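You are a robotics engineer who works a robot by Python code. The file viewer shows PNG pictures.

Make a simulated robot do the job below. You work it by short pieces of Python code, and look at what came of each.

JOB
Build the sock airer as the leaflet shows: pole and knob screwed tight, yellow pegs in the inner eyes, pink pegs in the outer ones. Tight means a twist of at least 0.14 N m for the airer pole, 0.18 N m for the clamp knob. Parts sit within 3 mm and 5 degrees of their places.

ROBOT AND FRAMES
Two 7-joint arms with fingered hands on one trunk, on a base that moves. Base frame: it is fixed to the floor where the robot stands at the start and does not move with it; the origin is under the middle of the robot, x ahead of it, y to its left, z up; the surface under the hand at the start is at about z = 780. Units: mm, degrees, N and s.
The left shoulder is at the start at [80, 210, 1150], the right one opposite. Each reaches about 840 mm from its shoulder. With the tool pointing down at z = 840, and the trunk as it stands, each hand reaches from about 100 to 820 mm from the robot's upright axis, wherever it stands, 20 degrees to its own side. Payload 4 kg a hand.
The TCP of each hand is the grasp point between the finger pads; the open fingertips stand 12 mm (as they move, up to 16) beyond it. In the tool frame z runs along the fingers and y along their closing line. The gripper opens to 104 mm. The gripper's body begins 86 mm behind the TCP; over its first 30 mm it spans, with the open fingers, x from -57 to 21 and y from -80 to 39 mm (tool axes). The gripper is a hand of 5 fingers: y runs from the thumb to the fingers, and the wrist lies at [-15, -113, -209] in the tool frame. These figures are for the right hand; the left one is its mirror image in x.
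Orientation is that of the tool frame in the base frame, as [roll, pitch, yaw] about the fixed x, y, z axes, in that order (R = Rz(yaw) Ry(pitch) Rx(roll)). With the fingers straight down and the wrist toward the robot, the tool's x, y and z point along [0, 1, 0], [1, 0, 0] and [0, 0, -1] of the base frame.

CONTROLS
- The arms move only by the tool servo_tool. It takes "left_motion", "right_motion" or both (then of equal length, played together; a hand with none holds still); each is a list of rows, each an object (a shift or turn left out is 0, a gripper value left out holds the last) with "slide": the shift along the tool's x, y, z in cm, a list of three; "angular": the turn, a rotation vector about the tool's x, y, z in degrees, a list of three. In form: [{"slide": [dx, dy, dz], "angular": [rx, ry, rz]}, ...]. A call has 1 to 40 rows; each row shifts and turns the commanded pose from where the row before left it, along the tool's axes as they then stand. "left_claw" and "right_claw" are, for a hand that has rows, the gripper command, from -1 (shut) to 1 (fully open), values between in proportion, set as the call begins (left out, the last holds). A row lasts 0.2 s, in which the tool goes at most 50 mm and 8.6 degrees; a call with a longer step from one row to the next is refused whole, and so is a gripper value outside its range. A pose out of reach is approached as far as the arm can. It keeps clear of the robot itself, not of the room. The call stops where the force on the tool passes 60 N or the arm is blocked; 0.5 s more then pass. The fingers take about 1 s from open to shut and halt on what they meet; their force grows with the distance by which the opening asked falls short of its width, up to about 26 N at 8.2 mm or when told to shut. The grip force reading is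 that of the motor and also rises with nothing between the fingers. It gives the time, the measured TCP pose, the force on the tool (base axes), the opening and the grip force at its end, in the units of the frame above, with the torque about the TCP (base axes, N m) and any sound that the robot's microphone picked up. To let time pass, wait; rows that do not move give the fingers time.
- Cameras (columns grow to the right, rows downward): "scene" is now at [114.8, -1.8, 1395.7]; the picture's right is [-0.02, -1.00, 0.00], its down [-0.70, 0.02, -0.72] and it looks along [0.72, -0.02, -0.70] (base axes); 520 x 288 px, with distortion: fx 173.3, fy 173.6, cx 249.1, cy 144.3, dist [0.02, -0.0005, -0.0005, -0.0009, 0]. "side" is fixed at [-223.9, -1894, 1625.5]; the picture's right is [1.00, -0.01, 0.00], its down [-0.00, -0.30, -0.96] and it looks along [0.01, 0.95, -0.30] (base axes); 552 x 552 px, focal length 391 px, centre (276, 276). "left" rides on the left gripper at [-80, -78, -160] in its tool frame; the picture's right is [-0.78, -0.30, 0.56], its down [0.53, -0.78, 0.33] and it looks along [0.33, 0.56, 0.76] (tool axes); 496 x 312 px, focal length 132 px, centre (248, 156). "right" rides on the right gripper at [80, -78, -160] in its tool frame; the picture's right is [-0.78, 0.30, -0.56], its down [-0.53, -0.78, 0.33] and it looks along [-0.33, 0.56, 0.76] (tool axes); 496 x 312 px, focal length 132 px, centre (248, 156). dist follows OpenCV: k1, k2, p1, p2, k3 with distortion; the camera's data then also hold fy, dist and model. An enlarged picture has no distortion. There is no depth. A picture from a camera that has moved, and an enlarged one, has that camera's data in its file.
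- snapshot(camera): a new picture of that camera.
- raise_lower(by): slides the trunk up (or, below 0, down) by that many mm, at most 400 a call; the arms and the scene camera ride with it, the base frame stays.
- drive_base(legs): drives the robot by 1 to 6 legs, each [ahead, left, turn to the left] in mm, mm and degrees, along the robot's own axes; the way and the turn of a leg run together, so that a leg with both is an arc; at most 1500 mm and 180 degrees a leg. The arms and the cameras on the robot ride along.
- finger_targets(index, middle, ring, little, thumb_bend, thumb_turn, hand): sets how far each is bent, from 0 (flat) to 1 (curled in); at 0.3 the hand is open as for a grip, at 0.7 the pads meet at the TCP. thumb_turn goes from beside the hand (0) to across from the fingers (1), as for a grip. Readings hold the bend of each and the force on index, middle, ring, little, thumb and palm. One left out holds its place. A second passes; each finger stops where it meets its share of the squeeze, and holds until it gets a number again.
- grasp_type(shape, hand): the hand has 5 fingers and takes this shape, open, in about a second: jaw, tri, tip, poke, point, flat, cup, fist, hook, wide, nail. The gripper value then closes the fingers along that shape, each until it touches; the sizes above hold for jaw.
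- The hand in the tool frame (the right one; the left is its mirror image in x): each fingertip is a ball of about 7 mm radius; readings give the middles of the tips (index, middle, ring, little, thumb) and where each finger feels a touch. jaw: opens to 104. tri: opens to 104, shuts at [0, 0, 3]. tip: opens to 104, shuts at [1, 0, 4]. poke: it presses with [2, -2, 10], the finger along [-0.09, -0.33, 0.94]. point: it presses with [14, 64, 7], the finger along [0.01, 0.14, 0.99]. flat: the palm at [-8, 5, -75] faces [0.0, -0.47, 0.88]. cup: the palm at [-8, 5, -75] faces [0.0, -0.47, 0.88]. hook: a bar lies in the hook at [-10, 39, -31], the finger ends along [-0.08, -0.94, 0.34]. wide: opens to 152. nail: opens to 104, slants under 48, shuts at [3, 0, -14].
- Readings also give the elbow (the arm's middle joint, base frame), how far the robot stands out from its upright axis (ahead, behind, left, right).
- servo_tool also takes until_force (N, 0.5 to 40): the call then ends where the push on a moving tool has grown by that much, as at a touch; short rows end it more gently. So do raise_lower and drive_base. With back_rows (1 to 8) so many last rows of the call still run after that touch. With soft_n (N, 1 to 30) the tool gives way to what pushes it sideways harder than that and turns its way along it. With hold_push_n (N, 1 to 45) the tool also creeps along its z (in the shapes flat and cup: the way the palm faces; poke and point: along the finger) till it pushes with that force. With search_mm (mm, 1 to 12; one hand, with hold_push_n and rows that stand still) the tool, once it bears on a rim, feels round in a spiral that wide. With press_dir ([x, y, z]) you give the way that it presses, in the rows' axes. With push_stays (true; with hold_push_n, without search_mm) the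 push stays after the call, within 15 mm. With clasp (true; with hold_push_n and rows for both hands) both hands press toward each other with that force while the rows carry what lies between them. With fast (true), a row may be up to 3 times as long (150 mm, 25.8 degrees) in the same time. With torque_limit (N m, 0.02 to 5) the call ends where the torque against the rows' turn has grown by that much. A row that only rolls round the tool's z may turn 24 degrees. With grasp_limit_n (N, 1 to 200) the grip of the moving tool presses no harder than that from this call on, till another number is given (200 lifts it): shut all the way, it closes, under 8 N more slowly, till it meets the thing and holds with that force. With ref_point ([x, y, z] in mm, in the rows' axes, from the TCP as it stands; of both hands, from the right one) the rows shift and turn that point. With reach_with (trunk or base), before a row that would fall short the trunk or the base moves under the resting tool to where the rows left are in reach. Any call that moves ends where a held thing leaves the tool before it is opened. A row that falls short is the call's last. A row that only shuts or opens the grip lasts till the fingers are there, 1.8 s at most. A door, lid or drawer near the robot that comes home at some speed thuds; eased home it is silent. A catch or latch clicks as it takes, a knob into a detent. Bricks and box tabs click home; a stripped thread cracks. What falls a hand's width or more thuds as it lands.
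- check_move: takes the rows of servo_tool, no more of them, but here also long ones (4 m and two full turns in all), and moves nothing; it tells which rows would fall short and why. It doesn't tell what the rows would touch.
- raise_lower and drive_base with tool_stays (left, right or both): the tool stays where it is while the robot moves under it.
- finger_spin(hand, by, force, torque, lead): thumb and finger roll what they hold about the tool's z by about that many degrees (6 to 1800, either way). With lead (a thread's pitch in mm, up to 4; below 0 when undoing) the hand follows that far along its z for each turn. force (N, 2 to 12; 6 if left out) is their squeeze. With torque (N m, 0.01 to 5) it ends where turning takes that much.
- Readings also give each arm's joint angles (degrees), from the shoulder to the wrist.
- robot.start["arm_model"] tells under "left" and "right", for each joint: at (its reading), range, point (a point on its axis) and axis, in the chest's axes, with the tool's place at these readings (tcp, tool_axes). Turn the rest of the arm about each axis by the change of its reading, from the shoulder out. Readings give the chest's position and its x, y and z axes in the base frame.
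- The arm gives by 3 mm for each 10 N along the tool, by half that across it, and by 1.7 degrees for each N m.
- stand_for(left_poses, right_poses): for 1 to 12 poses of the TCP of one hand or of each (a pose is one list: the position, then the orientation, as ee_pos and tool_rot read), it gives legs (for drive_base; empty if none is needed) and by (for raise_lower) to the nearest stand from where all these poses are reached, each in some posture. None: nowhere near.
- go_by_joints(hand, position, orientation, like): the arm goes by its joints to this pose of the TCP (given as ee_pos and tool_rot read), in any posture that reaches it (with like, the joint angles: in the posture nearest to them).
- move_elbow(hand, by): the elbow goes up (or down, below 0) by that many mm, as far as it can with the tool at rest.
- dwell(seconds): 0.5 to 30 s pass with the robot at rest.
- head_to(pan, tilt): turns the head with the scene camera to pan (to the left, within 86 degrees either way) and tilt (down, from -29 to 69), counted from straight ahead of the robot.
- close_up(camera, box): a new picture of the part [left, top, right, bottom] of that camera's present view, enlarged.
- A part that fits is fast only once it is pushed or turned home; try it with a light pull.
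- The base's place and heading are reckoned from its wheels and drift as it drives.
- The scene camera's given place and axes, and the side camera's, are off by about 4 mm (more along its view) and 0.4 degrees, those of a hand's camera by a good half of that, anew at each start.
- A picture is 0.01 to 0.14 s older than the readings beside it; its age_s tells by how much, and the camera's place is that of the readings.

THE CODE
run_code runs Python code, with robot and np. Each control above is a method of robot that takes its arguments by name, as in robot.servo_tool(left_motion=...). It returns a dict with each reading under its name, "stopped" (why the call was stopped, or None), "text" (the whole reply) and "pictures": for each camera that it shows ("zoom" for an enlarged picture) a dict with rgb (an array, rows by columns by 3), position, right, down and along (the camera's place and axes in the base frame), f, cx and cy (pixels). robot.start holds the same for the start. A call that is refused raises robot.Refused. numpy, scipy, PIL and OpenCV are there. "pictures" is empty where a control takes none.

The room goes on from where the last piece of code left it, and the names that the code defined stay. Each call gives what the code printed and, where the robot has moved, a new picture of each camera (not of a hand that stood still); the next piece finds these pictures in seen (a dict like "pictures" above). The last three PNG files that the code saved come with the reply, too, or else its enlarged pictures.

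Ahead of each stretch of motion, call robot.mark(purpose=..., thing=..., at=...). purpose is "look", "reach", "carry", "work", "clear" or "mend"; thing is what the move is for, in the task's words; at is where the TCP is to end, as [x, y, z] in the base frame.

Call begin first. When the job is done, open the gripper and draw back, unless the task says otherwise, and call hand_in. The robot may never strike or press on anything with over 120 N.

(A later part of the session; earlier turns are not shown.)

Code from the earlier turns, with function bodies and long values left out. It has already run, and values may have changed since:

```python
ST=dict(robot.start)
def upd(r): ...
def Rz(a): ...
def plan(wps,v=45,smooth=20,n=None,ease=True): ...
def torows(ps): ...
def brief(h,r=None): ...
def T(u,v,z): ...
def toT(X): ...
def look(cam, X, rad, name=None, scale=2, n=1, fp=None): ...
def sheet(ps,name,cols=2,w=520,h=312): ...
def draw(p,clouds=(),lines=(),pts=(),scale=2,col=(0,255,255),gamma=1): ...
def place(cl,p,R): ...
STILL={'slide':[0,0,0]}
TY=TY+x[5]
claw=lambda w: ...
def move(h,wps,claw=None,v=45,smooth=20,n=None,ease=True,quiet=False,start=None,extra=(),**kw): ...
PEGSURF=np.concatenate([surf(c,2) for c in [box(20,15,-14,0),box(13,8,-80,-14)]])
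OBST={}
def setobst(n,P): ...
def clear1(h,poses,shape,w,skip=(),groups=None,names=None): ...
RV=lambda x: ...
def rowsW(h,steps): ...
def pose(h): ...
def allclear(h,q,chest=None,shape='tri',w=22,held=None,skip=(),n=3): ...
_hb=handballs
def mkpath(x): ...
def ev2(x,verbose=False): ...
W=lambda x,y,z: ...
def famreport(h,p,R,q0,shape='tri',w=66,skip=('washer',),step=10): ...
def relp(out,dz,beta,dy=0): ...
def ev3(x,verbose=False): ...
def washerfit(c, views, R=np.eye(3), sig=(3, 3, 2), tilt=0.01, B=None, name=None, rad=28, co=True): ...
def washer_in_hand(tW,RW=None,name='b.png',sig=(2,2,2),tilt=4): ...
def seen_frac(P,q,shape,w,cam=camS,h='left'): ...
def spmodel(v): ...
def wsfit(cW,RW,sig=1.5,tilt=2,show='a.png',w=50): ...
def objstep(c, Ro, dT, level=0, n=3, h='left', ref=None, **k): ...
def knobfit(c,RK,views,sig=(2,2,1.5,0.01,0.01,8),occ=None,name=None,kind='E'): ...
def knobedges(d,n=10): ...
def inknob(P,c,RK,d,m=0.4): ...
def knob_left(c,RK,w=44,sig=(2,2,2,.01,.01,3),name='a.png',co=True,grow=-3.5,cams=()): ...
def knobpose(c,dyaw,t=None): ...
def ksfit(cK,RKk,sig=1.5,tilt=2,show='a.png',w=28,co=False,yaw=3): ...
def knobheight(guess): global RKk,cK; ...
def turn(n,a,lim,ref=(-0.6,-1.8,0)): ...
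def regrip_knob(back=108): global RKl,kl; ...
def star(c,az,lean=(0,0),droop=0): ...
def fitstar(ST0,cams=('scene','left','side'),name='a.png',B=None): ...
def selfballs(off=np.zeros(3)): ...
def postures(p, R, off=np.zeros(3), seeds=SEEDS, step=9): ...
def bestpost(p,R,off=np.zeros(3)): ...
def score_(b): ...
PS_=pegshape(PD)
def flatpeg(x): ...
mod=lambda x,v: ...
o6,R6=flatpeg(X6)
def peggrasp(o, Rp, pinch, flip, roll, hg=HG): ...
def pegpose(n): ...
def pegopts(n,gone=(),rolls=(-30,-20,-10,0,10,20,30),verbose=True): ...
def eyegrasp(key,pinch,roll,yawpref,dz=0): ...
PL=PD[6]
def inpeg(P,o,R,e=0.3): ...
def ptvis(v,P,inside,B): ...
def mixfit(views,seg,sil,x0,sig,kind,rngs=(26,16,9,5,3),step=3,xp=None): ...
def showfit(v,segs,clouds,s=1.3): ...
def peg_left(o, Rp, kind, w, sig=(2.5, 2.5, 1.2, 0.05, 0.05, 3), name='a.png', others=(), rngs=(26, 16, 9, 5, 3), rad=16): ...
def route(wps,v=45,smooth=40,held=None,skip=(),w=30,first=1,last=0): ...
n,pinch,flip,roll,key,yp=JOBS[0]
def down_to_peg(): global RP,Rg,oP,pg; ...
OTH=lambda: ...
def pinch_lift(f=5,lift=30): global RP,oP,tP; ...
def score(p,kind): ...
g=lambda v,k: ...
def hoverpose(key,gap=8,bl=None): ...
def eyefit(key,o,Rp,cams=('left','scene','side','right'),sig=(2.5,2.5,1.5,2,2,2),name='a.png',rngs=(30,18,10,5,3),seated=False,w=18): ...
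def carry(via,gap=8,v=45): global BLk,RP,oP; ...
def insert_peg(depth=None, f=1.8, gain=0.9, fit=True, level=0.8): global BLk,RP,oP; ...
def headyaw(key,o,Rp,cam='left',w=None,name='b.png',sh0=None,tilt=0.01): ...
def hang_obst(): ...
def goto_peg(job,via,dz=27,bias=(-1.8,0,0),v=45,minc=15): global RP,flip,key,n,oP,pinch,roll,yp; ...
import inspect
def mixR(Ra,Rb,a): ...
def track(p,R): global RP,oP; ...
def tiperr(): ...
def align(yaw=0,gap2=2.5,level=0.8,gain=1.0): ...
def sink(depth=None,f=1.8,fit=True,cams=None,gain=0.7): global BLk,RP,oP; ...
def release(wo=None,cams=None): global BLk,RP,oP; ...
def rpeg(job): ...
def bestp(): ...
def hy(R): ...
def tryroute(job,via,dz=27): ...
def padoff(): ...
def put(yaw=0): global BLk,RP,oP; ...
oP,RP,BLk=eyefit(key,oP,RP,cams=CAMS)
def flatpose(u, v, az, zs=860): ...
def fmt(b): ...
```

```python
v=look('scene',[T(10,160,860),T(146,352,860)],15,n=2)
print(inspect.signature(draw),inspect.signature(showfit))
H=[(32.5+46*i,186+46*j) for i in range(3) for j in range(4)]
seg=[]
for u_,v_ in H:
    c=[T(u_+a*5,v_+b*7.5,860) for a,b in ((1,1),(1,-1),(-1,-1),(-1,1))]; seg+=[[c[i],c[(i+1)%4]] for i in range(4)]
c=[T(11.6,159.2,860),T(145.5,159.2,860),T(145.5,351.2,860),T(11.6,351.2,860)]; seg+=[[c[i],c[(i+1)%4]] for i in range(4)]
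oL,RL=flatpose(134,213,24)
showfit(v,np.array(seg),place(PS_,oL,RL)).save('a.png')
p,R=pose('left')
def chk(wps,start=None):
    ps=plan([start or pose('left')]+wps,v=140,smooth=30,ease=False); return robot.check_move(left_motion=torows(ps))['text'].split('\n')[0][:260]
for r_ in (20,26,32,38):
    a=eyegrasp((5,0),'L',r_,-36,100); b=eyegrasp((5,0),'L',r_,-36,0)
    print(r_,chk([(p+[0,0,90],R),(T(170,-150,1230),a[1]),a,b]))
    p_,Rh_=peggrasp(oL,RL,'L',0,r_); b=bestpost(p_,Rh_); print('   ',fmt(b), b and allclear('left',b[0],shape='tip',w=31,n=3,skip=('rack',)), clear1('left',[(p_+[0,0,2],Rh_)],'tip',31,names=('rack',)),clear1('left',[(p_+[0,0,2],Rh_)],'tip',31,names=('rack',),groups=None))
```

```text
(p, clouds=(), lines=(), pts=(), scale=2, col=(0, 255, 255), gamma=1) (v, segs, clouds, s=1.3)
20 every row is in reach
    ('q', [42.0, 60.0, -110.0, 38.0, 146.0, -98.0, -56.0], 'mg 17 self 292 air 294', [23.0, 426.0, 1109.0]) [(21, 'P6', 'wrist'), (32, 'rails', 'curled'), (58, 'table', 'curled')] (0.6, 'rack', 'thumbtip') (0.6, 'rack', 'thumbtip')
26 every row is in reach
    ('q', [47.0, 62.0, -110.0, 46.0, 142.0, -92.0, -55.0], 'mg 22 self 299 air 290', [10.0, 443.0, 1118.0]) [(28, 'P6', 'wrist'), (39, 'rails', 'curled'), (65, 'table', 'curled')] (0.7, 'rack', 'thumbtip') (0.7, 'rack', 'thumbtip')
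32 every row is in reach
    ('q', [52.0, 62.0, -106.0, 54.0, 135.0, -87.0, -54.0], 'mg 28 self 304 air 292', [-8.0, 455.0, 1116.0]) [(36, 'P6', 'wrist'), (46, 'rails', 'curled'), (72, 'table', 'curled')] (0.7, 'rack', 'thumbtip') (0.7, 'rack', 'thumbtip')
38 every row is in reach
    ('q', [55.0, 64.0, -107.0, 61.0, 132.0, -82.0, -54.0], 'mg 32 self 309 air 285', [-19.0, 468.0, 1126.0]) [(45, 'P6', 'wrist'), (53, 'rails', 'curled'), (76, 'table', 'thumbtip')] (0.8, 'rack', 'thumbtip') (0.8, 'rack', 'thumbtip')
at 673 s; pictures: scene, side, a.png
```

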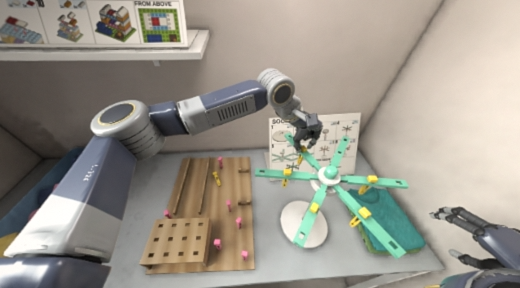

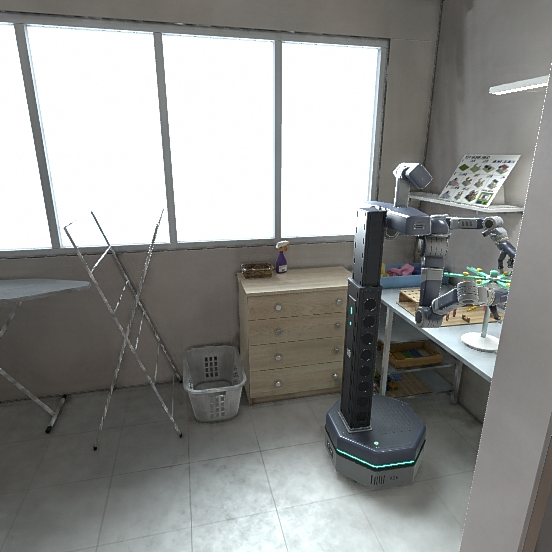

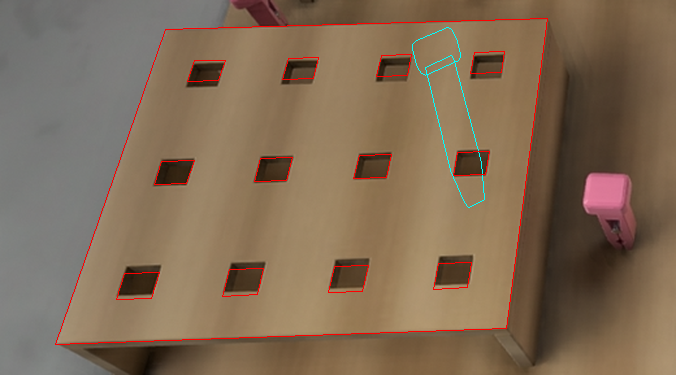

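```python
for hg_ in (28,34,40):
    for a_ in (87,93,99):
        p_,R_=peggrasp(o6,R6,'L',0,a_,hg=hg_); p_[2]=786+12.5
        print(hg_,a_,toT(p_),np.round(np.degrees(Rz(-TY)@R_[:,2])[:2]),clear1('left',[(p_,R_),(p_+[0,0,25],R_)],'tip',26,skip=('Y6',)),clear1('left',[(p_,R_)],'tip',26,names=('P5',)))
p6,Rs6=peggrasp(o6,R6,'L',0,93,hg=36); 
# pinch line level
def levely(R):
    y=R[:,1].copy(); y[2]=0; y/=np.linalg.norm(y); z=R[:,2]-y*(y@R[:,2]); z/=np.linalg.norm(z); return np.c_[np.cross(y,z),y,z]
Rs6=levely(Rs6); p,R=pose('left'); hov=p6+[0,0,36]+Rz(TY)@[-1.8,0,0]
wps=[(p+[0,0,45],R),(T(255,-30,1165),R),(T(290,110,1060),Rs6),(hov+[0,0,60],Rs6),(hov,Rs6)]
route(wps,w=26,first=2,last=0)
```

```text
28 87 [368.21 165.41 798.5 ] [ 2. -2.] (2.9, 'P5', 'curled') (2.9, 'P5', 'curled')
28 93 [367.88 165.26 798.5 ] [7. 1.] (7.1, 'rails', 'thumb') (7.6, 'P5', 'curled')
28 99 [367.55 165.11 798.5 ] [13.  3.] (7.9, 'rails', 'thumb') (11.9, 'P5', 'curled')
34 87 [362.75 162.95 798.5 ] [ 2. -2.] (6.4, 'P5', 'curled') (6.4, 'P5', 'curled')
34 93 [362.42 162.8  798.5 ] [7. 1.] (9.5, 'rails', 'thumb') (11.2, 'P5', 'curled')
34 99 [362.09 162.65 798.5 ] [13.  3.] (10.3, 'rails', 'thumb') (16.0, 'P5', 'curled')
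40 87 [357.3  160.49 798.5 ] [ 2. -2.] (9.5, 'P5', 'curled') (9.5, 'P5', 'curled')
40 93 [356.96 160.34 798.5 ] [7. 1.] (12.0, 'rails', 'thumb') (14.6, 'P5', 'curled')
40 99 [356.63 160.19 798.5 ] [13.  3.] (12.7, 'rails', 'thumb') (19.4, 'P5', 'curled')
15 rows; every row is in reach | e 0.1 end q [ 35.  61. -89.  56.  92. -46. -57.] elbow [  45.  400. 1108.] [(10, 'shelf', 'wrist', 4), (15, 'P5', 'curled', 14), (23, 'rails', 'thumbtip', 14), (26, 'Y6', 'indextip', 14), (46, 'shelf', 'link', 2)]
at 673 s; pictures: scene, side
```

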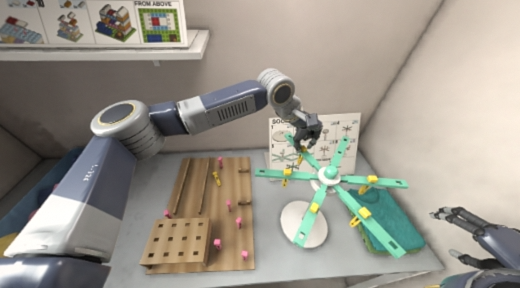

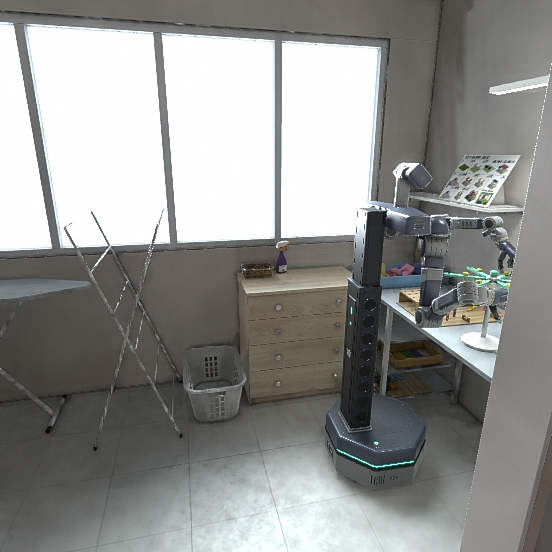

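```python
HG6=39; p6,Rs6=peggrasp(o6,R6,'L',0,97,hg=HG6); Rs6=levely(Rs6); hov=p6+[0,0,36]+Rz(TY)@[-1.8,0,0]
for a,b,c in (((222,-60,1155),(222,70,1120),(265,125,1000)),((225,-70,1155),(235,45,1100),(280,115,980)),((230,-70,1152),(245,30,1085),(290,105,970))):
    wps=[(p+[0,0,45],R),(T(*a),R),(T(*b),mixR(R,Rs6,0.5)),(T(*c),Rs6),(hov+[0,0,60]-Rz(TY)@[15,5,0],Rs6),(hov,Rs6)]
    route(wps,w=26,first=2,last=0,skip=('Y6','rails'))
```

```text
15 rows; every row is in reach | e 0.1 end q [ 37.  62. -93.  61.  88. -40. -53.] elbow [  40.  410. 1113.] [(20, 'P5', 'curled', 14), (35, 'table', 'thumbtip', 14), (46, 'placed', 'thumbtip', 4), (49, 'hung', 'indextip', 2), (51, 'shelf', 'wrist', 3)]
15 rows; every row is in reach | e 0.1 end q [ 37.  62. -94.  61.  89. -40. -53.] elbow [  42.  410. 1115.] [(20, 'P5', 'curled', 14), (35, 'table', 'thumbtip', 14), (41, 'placed', 'thumbtip', 4), (45, 'hung', 'indextip', 2), (46, 'shelf', 'wrist', 4)]
14 rows; every row is in reach | e 0.1 end q [ 37.  63. -95.  61.  90. -39. -53.] elbow [  42.  411. 1117.] [(20, 'P5', 'curled', 13), (35, 'table', 'thumbtip', 13), (42, 'shelf', 'wrist', 4), (44, 'placed', 'thumbtip', 4), (46, 'hung', 'indextip', 2)]
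at 673 s; pictures: scene, side
```

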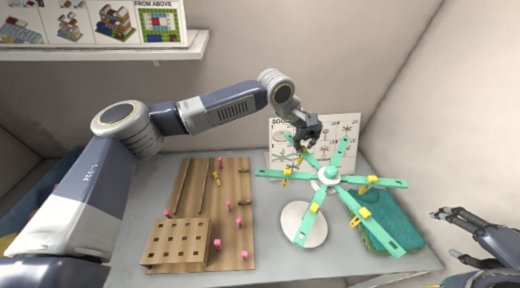

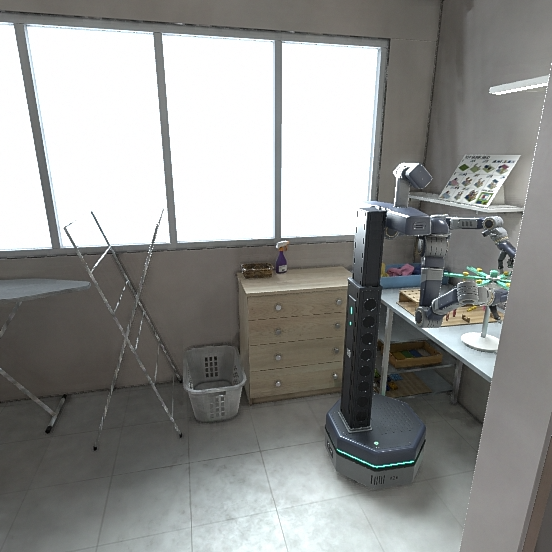

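```python
wps=[(p+[0,0,45],R),(T(222,-60,1155),R),(T(224,65,1115),mixR(R,Rs6,0.5)),(T(268,122,995),Rs6),(hov+[0,0,60]-Rz(TY)@[15,5,0],Rs6),(hov,Rs6)]
n,pinch,flip,roll,key,yp='Y6','L',0,30,(5,0),-36
robot.mark(purpose='mend',thing='fallen yellow peg',at=p6.tolist())
r=move('left',wps,v=45,smooth=40); assert not r['stopped']
def flatfit(o,Rp,w,sig=(2.5,2.5,.8,2,.3,.3),name=None,rngs=(26,16,9,5,3),cam='left'):
    # rotation prior: about the vertical, about the peg's x, about its z
    v=look(cam,[o,o-Rp[:,2]*PL],14,n=2); B=_hb('left','tip',w,-0.5); h=np.array([0,0,-35.])
    v['vis']=lambda P,x:ptvis(v,P,None,B)
    def ps(x):
        R2=Rz(x[3])@Rp@RV([x[4],0,x[5]]); return o+x[:3]+Rp@h-R2@h,R2
    x,info=mixfit([v],None,lambda x,v:place(PS_,*ps(x)),np.zeros(6),sig,'Y',rngs=rngs); o2,R2=ps(x); p,R=pose('left'); z=Rz(-TY)@R2[:,2]
    print(cam,'top',toT(o2),'head az %.1f slope %.1f'%(np.degrees(np.arctan2(z[1],z[0])),np.degrees(np.arcsin(z[2]))),'x',x,info['peg'],info['med'],info['sd'],'| top in tool',R.T@(o2-p))
    return o2,R2,showfit(v,[],place(PS_,o2,R2))
oP,RP,im=flatfit(o6+Rz(TY)@[-1.8,0,0],R6,25); _,_,im2=flatfit(o6,R6,25,cam='scene')
sheet([im,im2],'a.png',2,640,400); print(ST['left_fingertips'])
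```

```text
15 rows; err [ 0.86 -0.5  -0.04] [-0.39  0.05 -0.14]
left t 676.6 pos [902.0, 136.7, 831.2] rot [179.7, -10.7, 33.9] F [0.3, 0.4, 0.1] T [-0.02, 0.0, -0.01] open 25.1 grip 0.0 ff [0.1, 0.0, 0.1, 0.0, 0.0, 0.0] q [36.9, 61.7, -93.1, 60.7, 89.2, -40.3, -54.6] elbow [546.1, 327.6, 1112.5] stopped None
  > left joints allow a turn about the tool's z of: [60.0, -10.0]
left top [391.51 176.73 793.7 ] head az 24.3 slope 3.9 x [ 0.06 -0.91  0.32  0.06 -0.02  0.04] {'left': 213} 0.42 [0.48 0.2  0.72 0.31 0.3  0.3 ] | top in tool [31.24 -1.28 42.98]
scene top [393.42 177.62 793.41] head az 24.2 slope 3.9 x [-0.01  0.03  0.02 -0.05  0.    0.02] {'scene': 168} 0.33 [0.61 0.34 0.77 0.38 0.29 0.3 ] | top in tool [33.26 -1.32 43.66]
[[0.1, 19.9, 3.7], [8.1, -3.9, -47.6], [24.7, -6.7, -54.4], [35.8, -8.2, -62.2], [-0.1, -21.5, 3.3]]
at 677 s; pictures: scene, left, side, a.png
```

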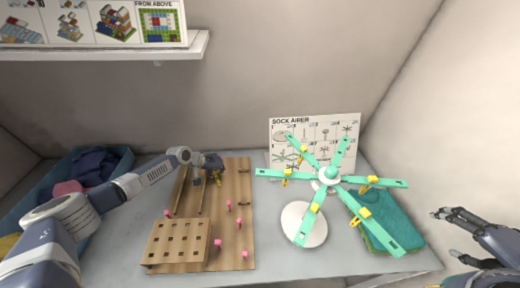

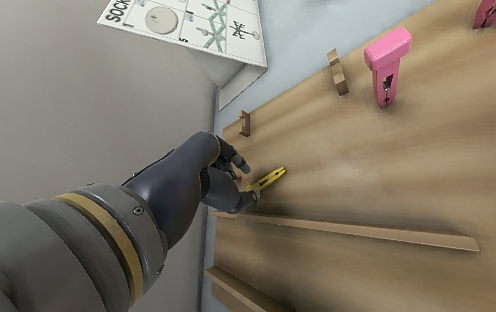

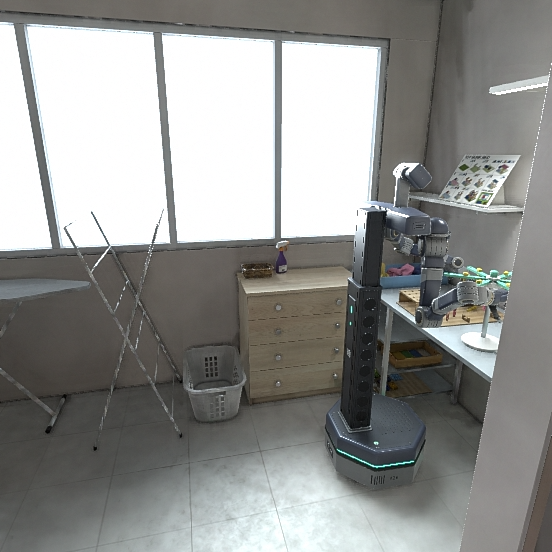

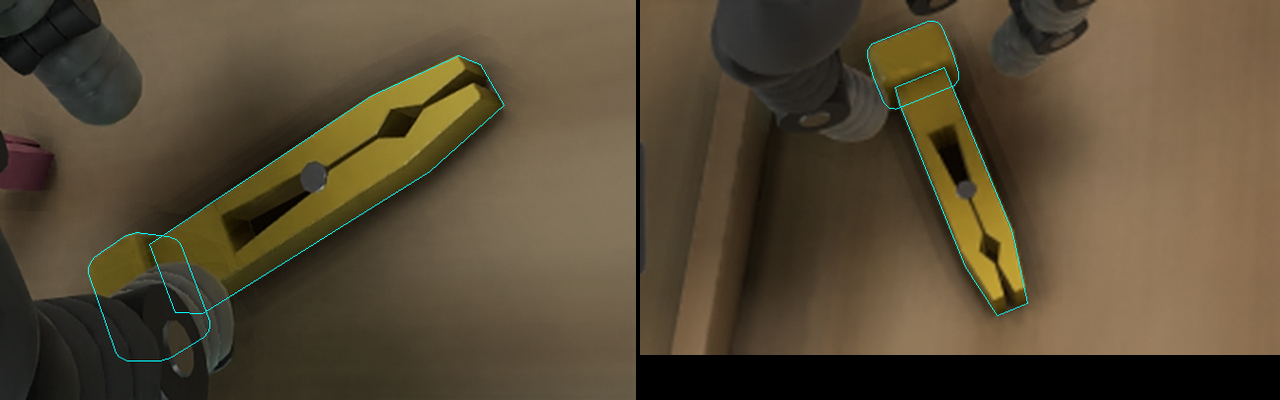

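```python
pg,_=peggrasp(oP,RP,'L',0,97,hg=HG6); p,R=pose('left'); Rg=Rs6; pg=pg+Rg[:,1]*0.0
zs=[824,815,808,804,801,799,797.5,796,794.5]; fr=[0.5,0.9,1,1,1,1,1,1,1]
seq=[(p,R)]+[(np.r_[p[:2]+(pg-p)[:2]*a,z],Rg) for a,z in zip(fr,zs)]
r=upd(robot.servo_tool(left_motion=torows(seq),until_force=2.5)); brief('left'); print(r['stopped'],r['left_fingertips'][0],r['left_fingertips'][4],r.get('left_touch'),r.get('heard'))
oP,RP,im=flatfit(oP,RP,25); p,R=pose('left'); print('shank in tool',R.T@(oP-RP[:,2]*HG6-p))
sheet([im,look('scene',[oP,oP-RP[:,2]*80],22,n=2)],'a.png',2,640,400)
```

```text
left t 678.8 pos [901.1, 134.8, 801.5] rot [-179.8, -11.0, 33.9] F [-0.4, 0.2, -0.8] T [0.01, -0.05, -0.02] open 26.2 grip 0.1 ff [0.1, 0.0, 0.1, 0.0, 0.1, 0.0] q [35.3, 58.4, -92.5, 56.7, 88.6, -38.6, -57.9] elbow [548.6, 316.2, 1094.7] stopped stopped in row 7 (left hand): the force on the tool changed by as much as was asked; the commanded pose now lies on the row's line, as far along as the tool got
stopped in row 7 (left hand): the force on the tool changed by as much as was asked; the commanded pose now lies on the row's line, as far along as the tool got [0.1, 19.9, 3.7] [-0.1, -21.5, 3.3] None None
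left top [392.22 177.09 794.11] head az 24.4 slope 3.9 x [ 0.65  0.47  0.42  0.03 -0.02  0.03] {'left': 169} 0.52 [0.59 0.28 0.76 0.43 0.3  0.3 ] | top in tool [38.2  -0.81 15.61]
shank in tool [-0.51 -0.59 10.79]
at 679 s; pictures: scene, left, side, a.png
```

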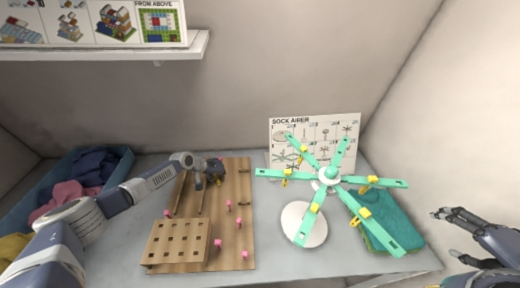

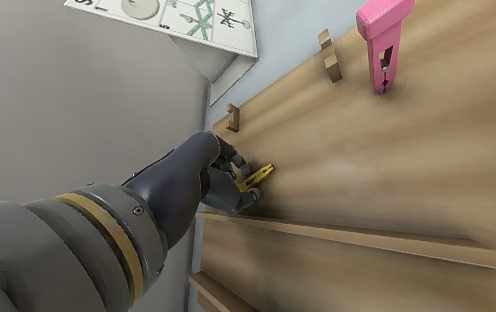

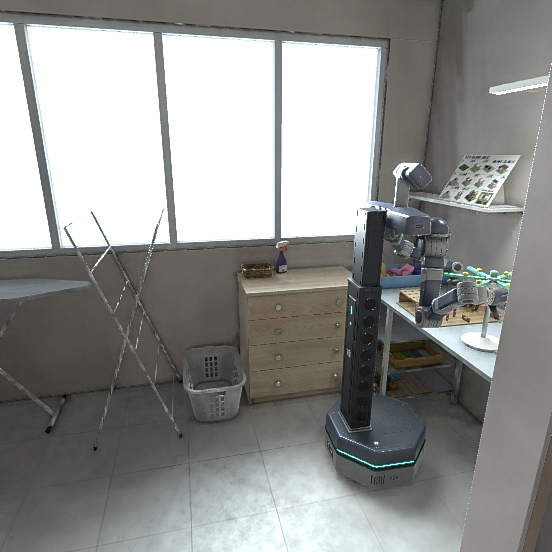

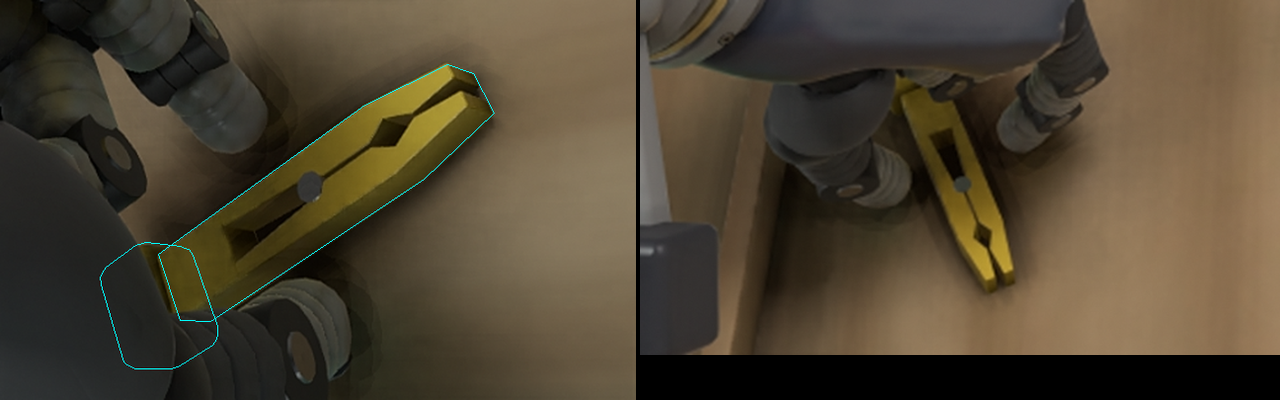

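```python
r=upd(robot.servo_tool(left_motion=[STILL]*4,hold_push_n=3)); brief('left'); p,R=pose('left'); print(R.T@(oP-RP[:,2]*HG6-p),r['left_fingertips'][0],r['left_fingertips'][4],r.get('left_touch'))
oP,RP,im=flatfit(oP,RP,25); p,R=pose('left'); print('shank in tool',R.T@(oP-RP[:,2]*HG6-p))
sheet([im,look('scene',[oP,oP-RP[:,2]*80],22,n=2)],'a.png',2,640,400)
```

```text
left t 679.8 pos [903.0, 136.1, 800.6] rot [-179.9, -11.1, 33.9] F [-0.6, -1.2, 4.0] T [-0.02, -0.01, -0.01] open 26.6 grip 0.0 ff [2.7, 0.0, 0.0, 0.0, 1.2, 0.1] q [35.1, 58.1, -92.2, 56.2, 88.8, -38.5, -58.4] elbow [546.9, 316.9, 1095.5] stopped None
[-0.18 -1.92  8.34] [0.1, 19.9, 3.7] [-0.1, -21.5, 3.3] [[-3.3, 21.9, 12.1], None, None, None, [-4.5, -24.0, 11.9]]
left top [390.87 176.53 794.22] head az 24.4 slope 3.9 x [-1.22 -0.83  0.11  0.07 -0.    0.01] {'left': 168} 0.21 [0.55 0.26 0.73 0.39 0.3  0.3 ] | top in tool [37.09 -2.18 12.83]
shank in tool [-1.6  -1.91  7.94]
at 680 s; pictures: scene, side, a.png
```

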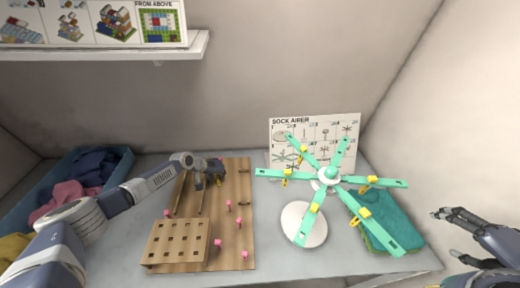

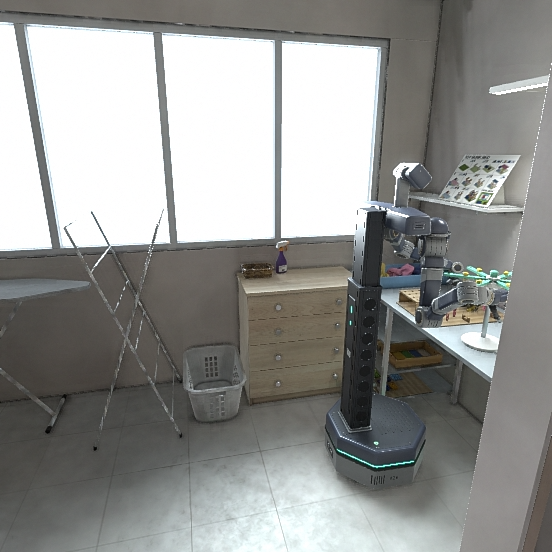

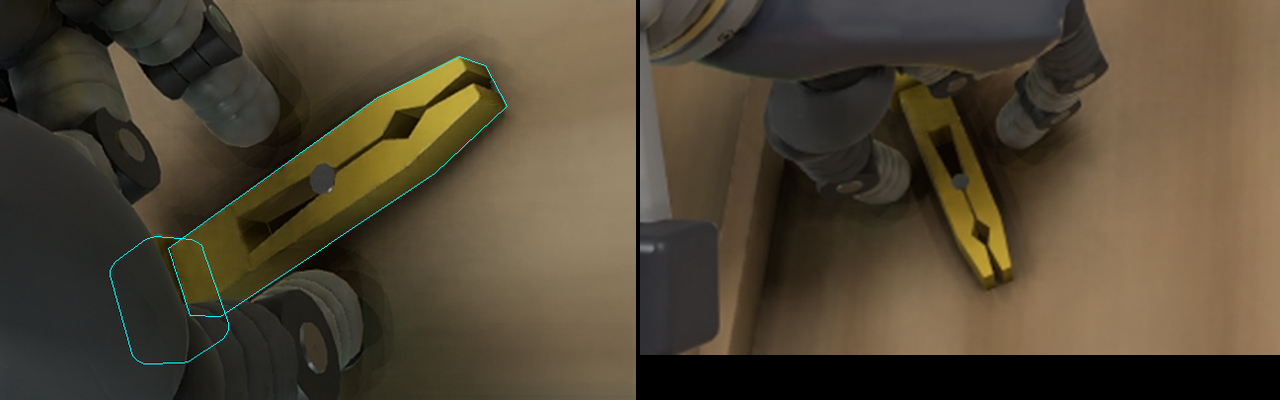

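```python
r=upd(robot.servo_tool(left_motion=[STILL]*2,left_claw=-1,grasp_limit_n=5,hold_push_n=2))
for i in range(3):
    if ST['left_opening']<16 and min(ST['left_finger forces'][0],ST['left_finger forces'][4])>3: break
    r=upd(robot.servo_tool(left_motion=[STILL]*2))
brief('left'); print(i,r['left_fingertips'][0],r['left_fingertips'][4],r.get('left_touch'),r.get('heard'))
oP,RP,im=flatfit(oP,RP,12,sig=(2,2,1,2,1.5,3)); p,R=pose('left'); print('shank in tool',R.T@(oP-RP[:,2]*HG6-p))
sheet([im,look('scene',[oP,oP-RP[:,2]*80],22,n=2)],'a.png',2,640,400)
```

```text
left t 681.6 pos [900.5, 135.8, 800.7] rot [-179.9, -10.9, 33.9] F [0.2, 0.1, 3.2] T [-0.04, -0.01, -0.02] open 6.9 grip 5.2 ff [8.4, 0.0, 0.1, 0.1, 5.3, 0.1] q [35.3, 58.2, -92.3, 56.6, 88.6, -38.6, -58.2] elbow [548.2, 315.4, 1095.0] stopped None
1 [-1.6, 10.8, 5.4] [-0.1, -13.4, 3.0] [[-2.1, 8.8, 7.2], None, None, None, [0.2, -7.1, 2.1]] None
left top [390.93 175.95 794.46] head az 24.1 slope 3.8 x [ 0.04 -0.39  0.31 -0.33 -0.1   1.33] {'left': 148} 0.28 [0.68 0.34 0.89 0.75 1.35 2.68] | top in tool [38.41 -0.27 13.73]
shank in tool [-0.29 -0.22  8.91]
at 682 s; pictures: scene, left, side, a.png
```

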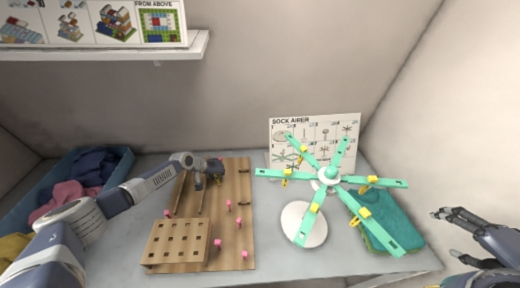

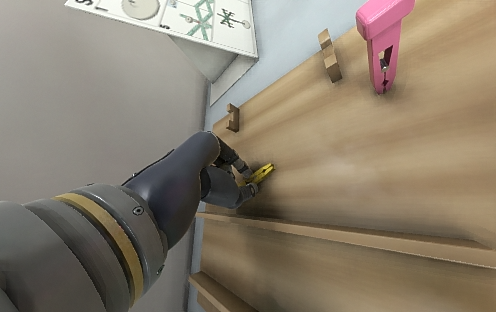

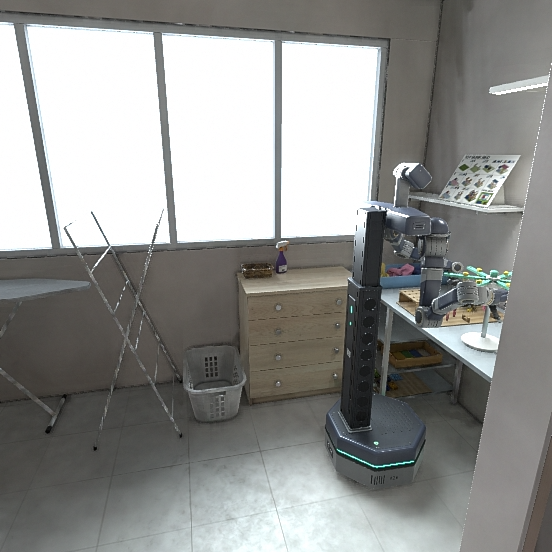

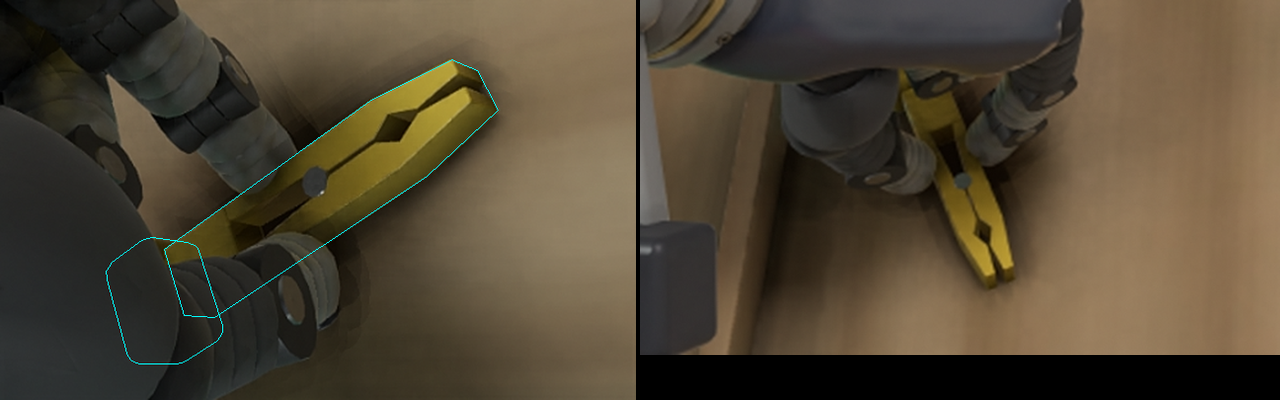

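```python
p,R=pose('left'); tP=(R.T@(oP-p),R.T@RP); OBST.pop('Y6',None)
r=upd(robot.servo_tool(left_motion=rowsW('left',[(0,0,a) for a in (3,6,8,8)]))); brief('left'); print(r['left_fingertips'][0],r['left_fingertips'][4],r.get('left_touch'),r.get('heard'))
p,R=pose('left'); oP,RP,im=flatfit(p+R@tP[0],R@tP[1],12,sig=(2,2,1.5,3,6,10),rngs=(40,26,16,9,5,3)); print('shank in tool',R.T@(oP-RP[:,2]*HG6-p)); print(Rz(-TY)@RP)
sheet([im,look('scene',[oP,oP-RP[:,2]*80],22,n=2)],'a.png',2,640,400)
```

```text
left t 683.5 pos [901.8, 135.6, 824.6] rot [-179.9, -10.9, 33.9] F [-0.1, 0.2, 0.5] T [0.0, 0.0, -0.04] open 8.0 grip 2.5 ff [3.3, 0.0, 0.1, 0.0, 3.4, 0.1] q [36.5, 60.4, -92.1, 60.1, 87.1, -40.6, -54.4] elbow [545.4, 320.4, 1105.7] stopped None
[-1.0, 11.2, 4.3] [-0.1, -13.4, 3.0] [[-0.4, 5.8, 4.6], None, None, None, [-0.4, -6.7, 3.9]] None
left top [391.8  176.79 817.05] head az 24.3 slope 3.4 x [-0.72 -0.05 -0.37  0.23 -0.39  1.38] {'left': 158} 0.19 [0.96 0.57 1.24 1.71 3.32 5.19] | top in tool [37.7  -0.77 14.21]
shank in tool [-0.97 -0.57  9.13]
[[ 0.41  0.05  0.91]
 [-0.91  0.03  0.41]
 [-0.   -1.    0.06]]
at 684 s; pictures: scene, left, side, a.png
```

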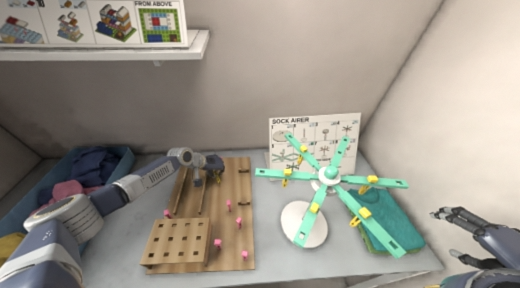

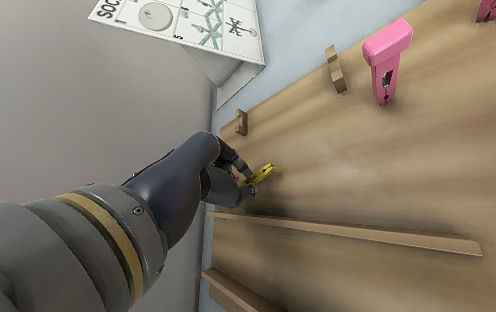

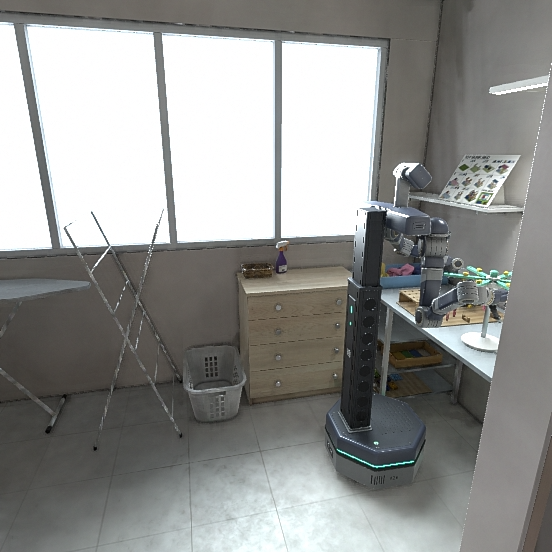

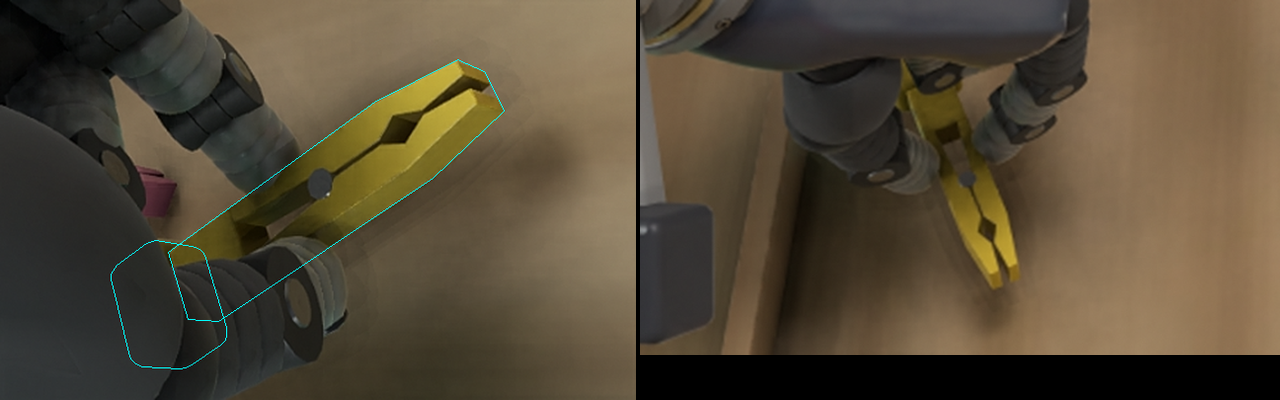

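```python
p,R=pose('left'); tP=(R.T@(oP-p),R.T@RP)
oL=T(134-1.8,213,860+8.2); pL=oL-R@tP[0]; print(toT(pL))
wps=[(p+Rz(TY)@[-10,0,35],R),(T(230,190,903),R),(pL+Rz(TY)@[12,0,28],R),(pL+[0,0,9],R)]
ok,c=route(wps,v=35,held=PEGSURF@tP[1].T+tP[0],w=12,last=2); assert ok and c>12
robot.mark(purpose='mend',thing='fallen yellow peg, laid on the rack to regrip its head',at=pL.tolist())
r=move('left',wps,v=35,smooth=40); print(r['left_fingertips'][0],r['left_fingertips'][4],r.get('left_touch'),r.get('heard'))
p,R=pose('left'); oP,RP,im=flatfit(p+R@tP[0],R@tP[1],12,sig=(2,2,1.5,3,6,10),rngs=(40,26,16,9,5,3)); print('shank in tool',R.T@(oP-RP[:,2]*HG6-p))
sheet([im,look('scene',[oP,oP-RP[:,2]*80],32,n=2)],'a.png',2,640,400)
```

```text
[ 96.26 196.11 875.03]
11 rows; every row is in reach | e 0.0 end q [  89.   65. -123.  123.   57.  -42.  -28.] elbow [-172.  510. 1135.] [(21, 'rack', 'held', 8), (32, 'rails', 'held', 1), (47, 'P5', 'held', 1), (51, 'P2', 'held', 8), (52, 'table', 'held', 1)]
11 rows; err [-1.02 -2.93 -1.38] [ 0.17 -0.25  0.1 ]
left t 686.2 pos [639.6, 124.7, 881.9] rot [-179.9, -11.2, 34.0] F [-0.2, -0.1, -0.4] T [-0.01, -0.01, -0.04] open 9.2 grip 3.1 ff [3.6, 0.0, 0.1, 0.1, 3.5, 0.0] q [88.7, 64.9, -123.8, 122.6, 55.2, -40.6, -26.4] elbow [321.0, 394.0, 1135.1] stopped None
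  > left joints allow a turn about the tool's z of: [240.0, -50.0]
[-1.0, 11.2, 4.3] [-2.2, -12.3, 3.2] [[-0.3, 6.6, 4.6], None, None, None, [-1.4, -7.3, 2.3]] None
left top [130.44 209.95 875.05] head az 25.0 slope 1.9 x [-0.04 -0.77  0.12  0.53 -1.8   2.02] {'left': 150} 0.18 [0.92 0.59 1.19 1.68 2.99 6.14] | top in tool [37.1  -0.49 15.1 ]
shank in tool [-1.38  0.09  8.8 ]
at 686 s; pictures: scene, left, side, a.png
```

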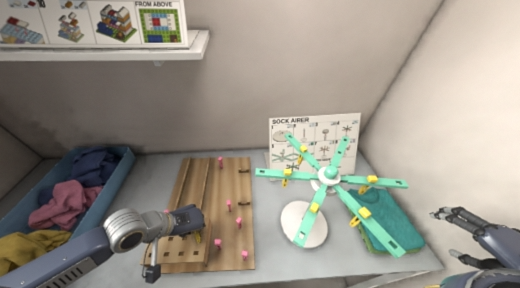

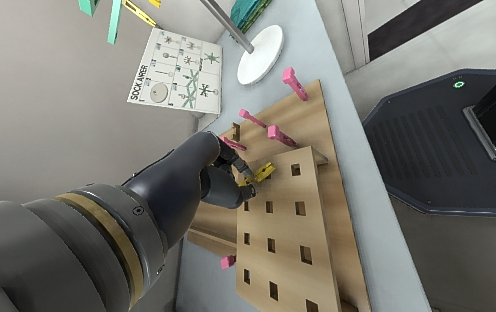

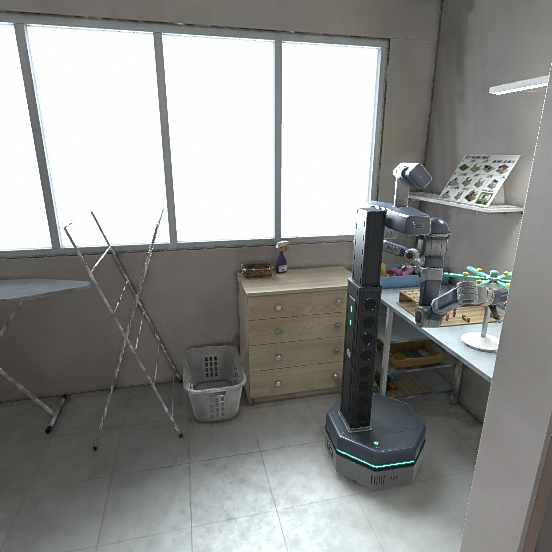

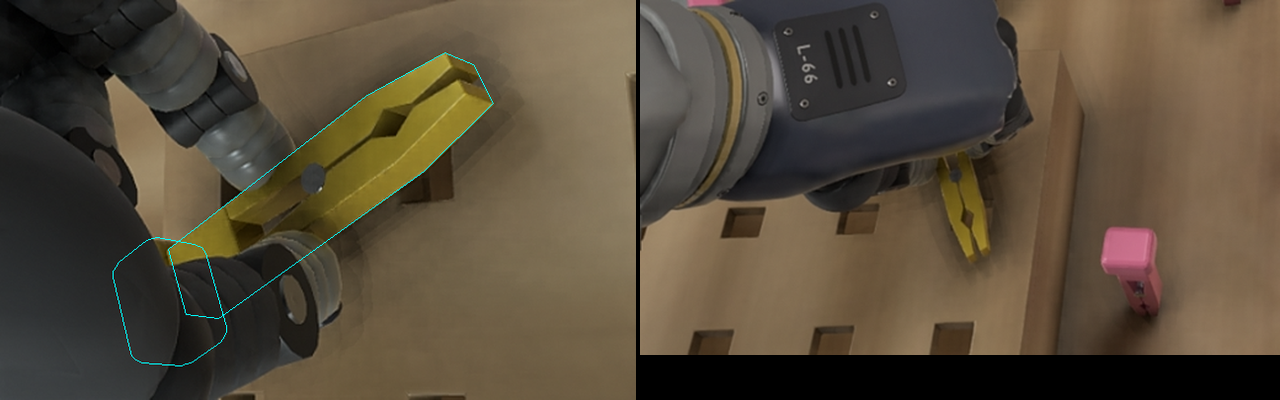

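```python
p,R=pose('left'); d=Rz(TY)@np.array([2,2.5,0.])
r=upd(robot.servo_tool(left_motion=rowsW('left',[d*0.6+[0,0,-2.5],d*0.4+[0,0,-2.5],(0,0,-1.5),(0,0,-1)]),until_force=3)); brief('left')
p2,R2=pose('left')
if p2[2]<877:
    r=upd(robot.servo_tool(left_motion=[STILL],left_claw=claw(32))); brief('left'); print(r['left_fingertips'][0],r['left_fingertips'][4],r.get('left_touch'),r.get('heard'))
oP,RP=flatpose(*toT(oP+p2-p)[:2],25); oP,RP,im=flatfit(oP,RP,ST['left_opening'],sig=(2.5,2.5,1,3,1,1),rngs=(40,26,16,9,5,3))
sheet([im,look('scene',[oP,oP-RP[:,2]*80],32,n=2)],'a.png',2,640,400)
```

```text
left t 687.2 pos [641.1, 129.1, 875.9] rot [-179.9, -11.1, 34.0] F [-0.5, -0.1, 0.5] T [0.02, -0.04, 0.01] open 6.8 grip 3.1 ff [3.2, 0.0, 0.1, 0.0, 3.4, 0.0] q [88.7, 64.8, -124.6, 121.2, 55.8, -39.4, -27.7] elbow [323.0, 392.5, 1137.4] stopped None
left t 688.7 pos [641.1, 128.9, 876.1] rot [-179.9, -11.1, 34.0] F [-0.5, 0.2, 0.4] T [-0.03, -0.01, 0.0] open 32.5 grip 0.1 ff [0.1, 0.1, 0.0, 0.0, 0.0, 0.0] q [88.7, 64.8, -124.6, 121.2, 55.8, -39.4, -27.7] elbow [323.0, 392.5, 1137.4] stopped None
[0.3, 23.9, 4.0] [0.2, -24.2, 2.8] None None
left top [131.99 216.94 867.56] head az 28.5 slope 2.8 x [-0.19  0.38 -0.23  3.51 -0.18 -0.02] {'left': 179} 0.19 [0.63 0.3  0.85 0.63 0.96 0.99] | top in tool [37.22 -3.13 14.65]
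at 689 s; pictures: scene, left, side, a.png
```

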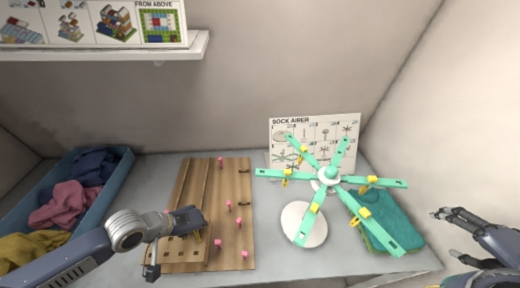

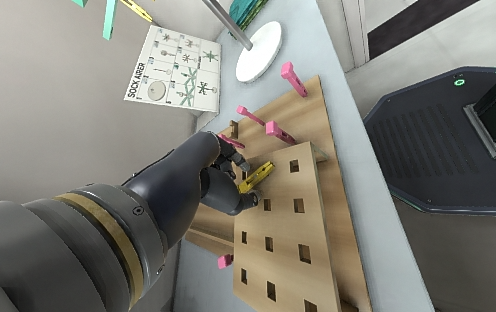

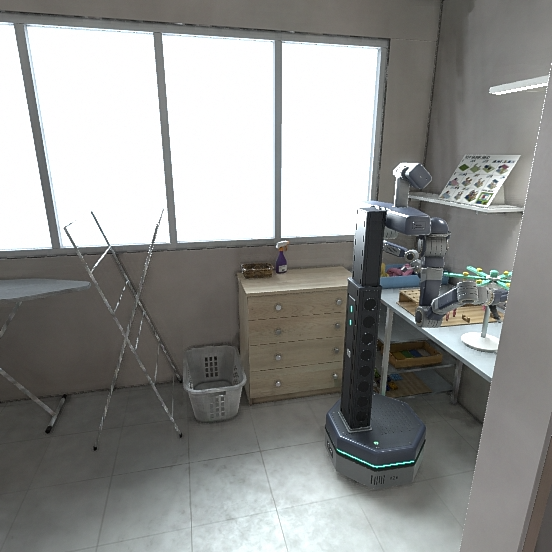

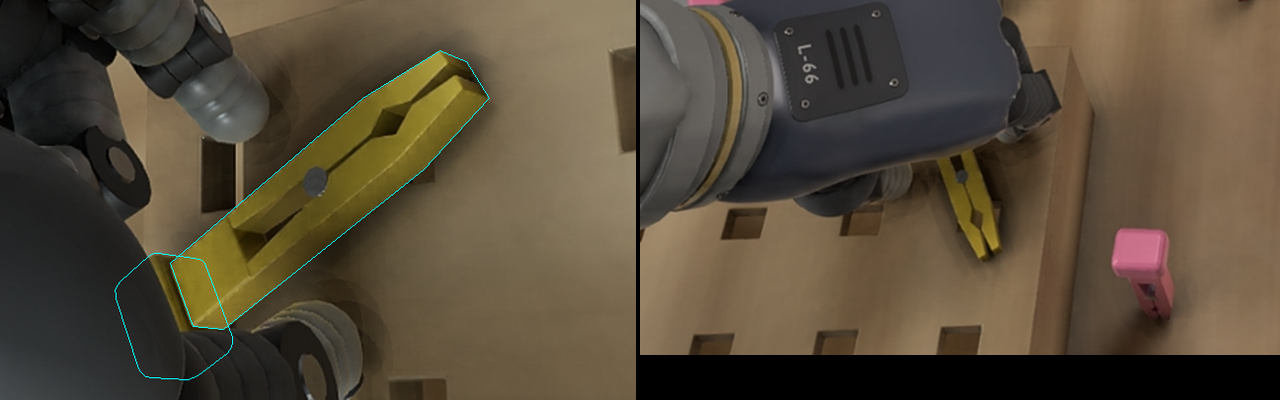

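```python
setobst('Y6',toT(oP)+PEGSURF@(Rz(-TY)@RP).T)
roll=30; pg,Rg=peggrasp(oP,RP,'L',0,roll); Rg=levely(Rg); p,R=pose('left'); hov=pg+[0,0,21]
wps=[(p+[0,0,18],mixR(R,Rg,0.08)),((p+hov)/2+[0,0,22],mixR(R,Rg,0.55)),(hov+[0,0,6],mixR(R,Rg,0.95)),(hov,Rg)]
ok,c=route(wps,w=32,first=1,smooth=15); assert ok and c>3
robot.mark(purpose='reach',thing='yellow peg',at=pg.tolist())
r=move('left',wps,v=45,smooth=15); print(r['left_fingertips'][0],r['left_fingertips'][4],r.get('left_touch'),r.get('heard'))
oP,RP,im=flatfit(oP,RP,32,sig=(2.5,2.5,1,2,1,1)); print(padoff())
sheet([im,look('scene',[oP,oP-RP[:,2]*80],32,n=2)],'a.png',2,640,400)
```

```text
11 rows; every row is in reach | e 0.2 end q [  57.   61. -103.   58.  133.  -88.  -48.] elbow [ -31.  467. 1110.] [(10, 'Y6', 'thumbtip', 10), (19, 'rack', 'thumbtip', 10), (48, 'P6', 'wrist', 10), (56, 'P2', 'indextip', 1)]
11 rows; err [-1.84 -2.75  0.56] [-0.25  0.05  0.28]
left t 691.4 pos [668.4, 149.7, 891.4] rot [179.7, 57.4, 38.4] F [-0.6, -0.5, 0.0] T [-0.01, 0.02, 0.05] open 32.0 grip 0.0 ff [0.0, 0.1, 0.1, 0.1, 0.1, 0.0] q [57.2, 60.0, -102.0, 58.2, 131.5, -88.0, -47.7] elbow [467.1, 368.7, 1109.0] stopped None
  > left joints allow a turn about the tool's z of: [40.0, -180.0]
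[-0.1, 23.6, 4.0] [0.2, -24.2, 2.8] None None
left top [128.77 213.76 868.12] head az 28.6 slope 3.0 x [-2.58 -3.75  0.45  0.13  0.18  0.04] {'left': 222} 0.14 [0.25 0.62 0.79 0.31 0.56 0.94] | top in tool [20.04 -0.7  10.62]
[17.07  0.18 12.34]
at 691 s; pictures: scene, left, side, a.png
```

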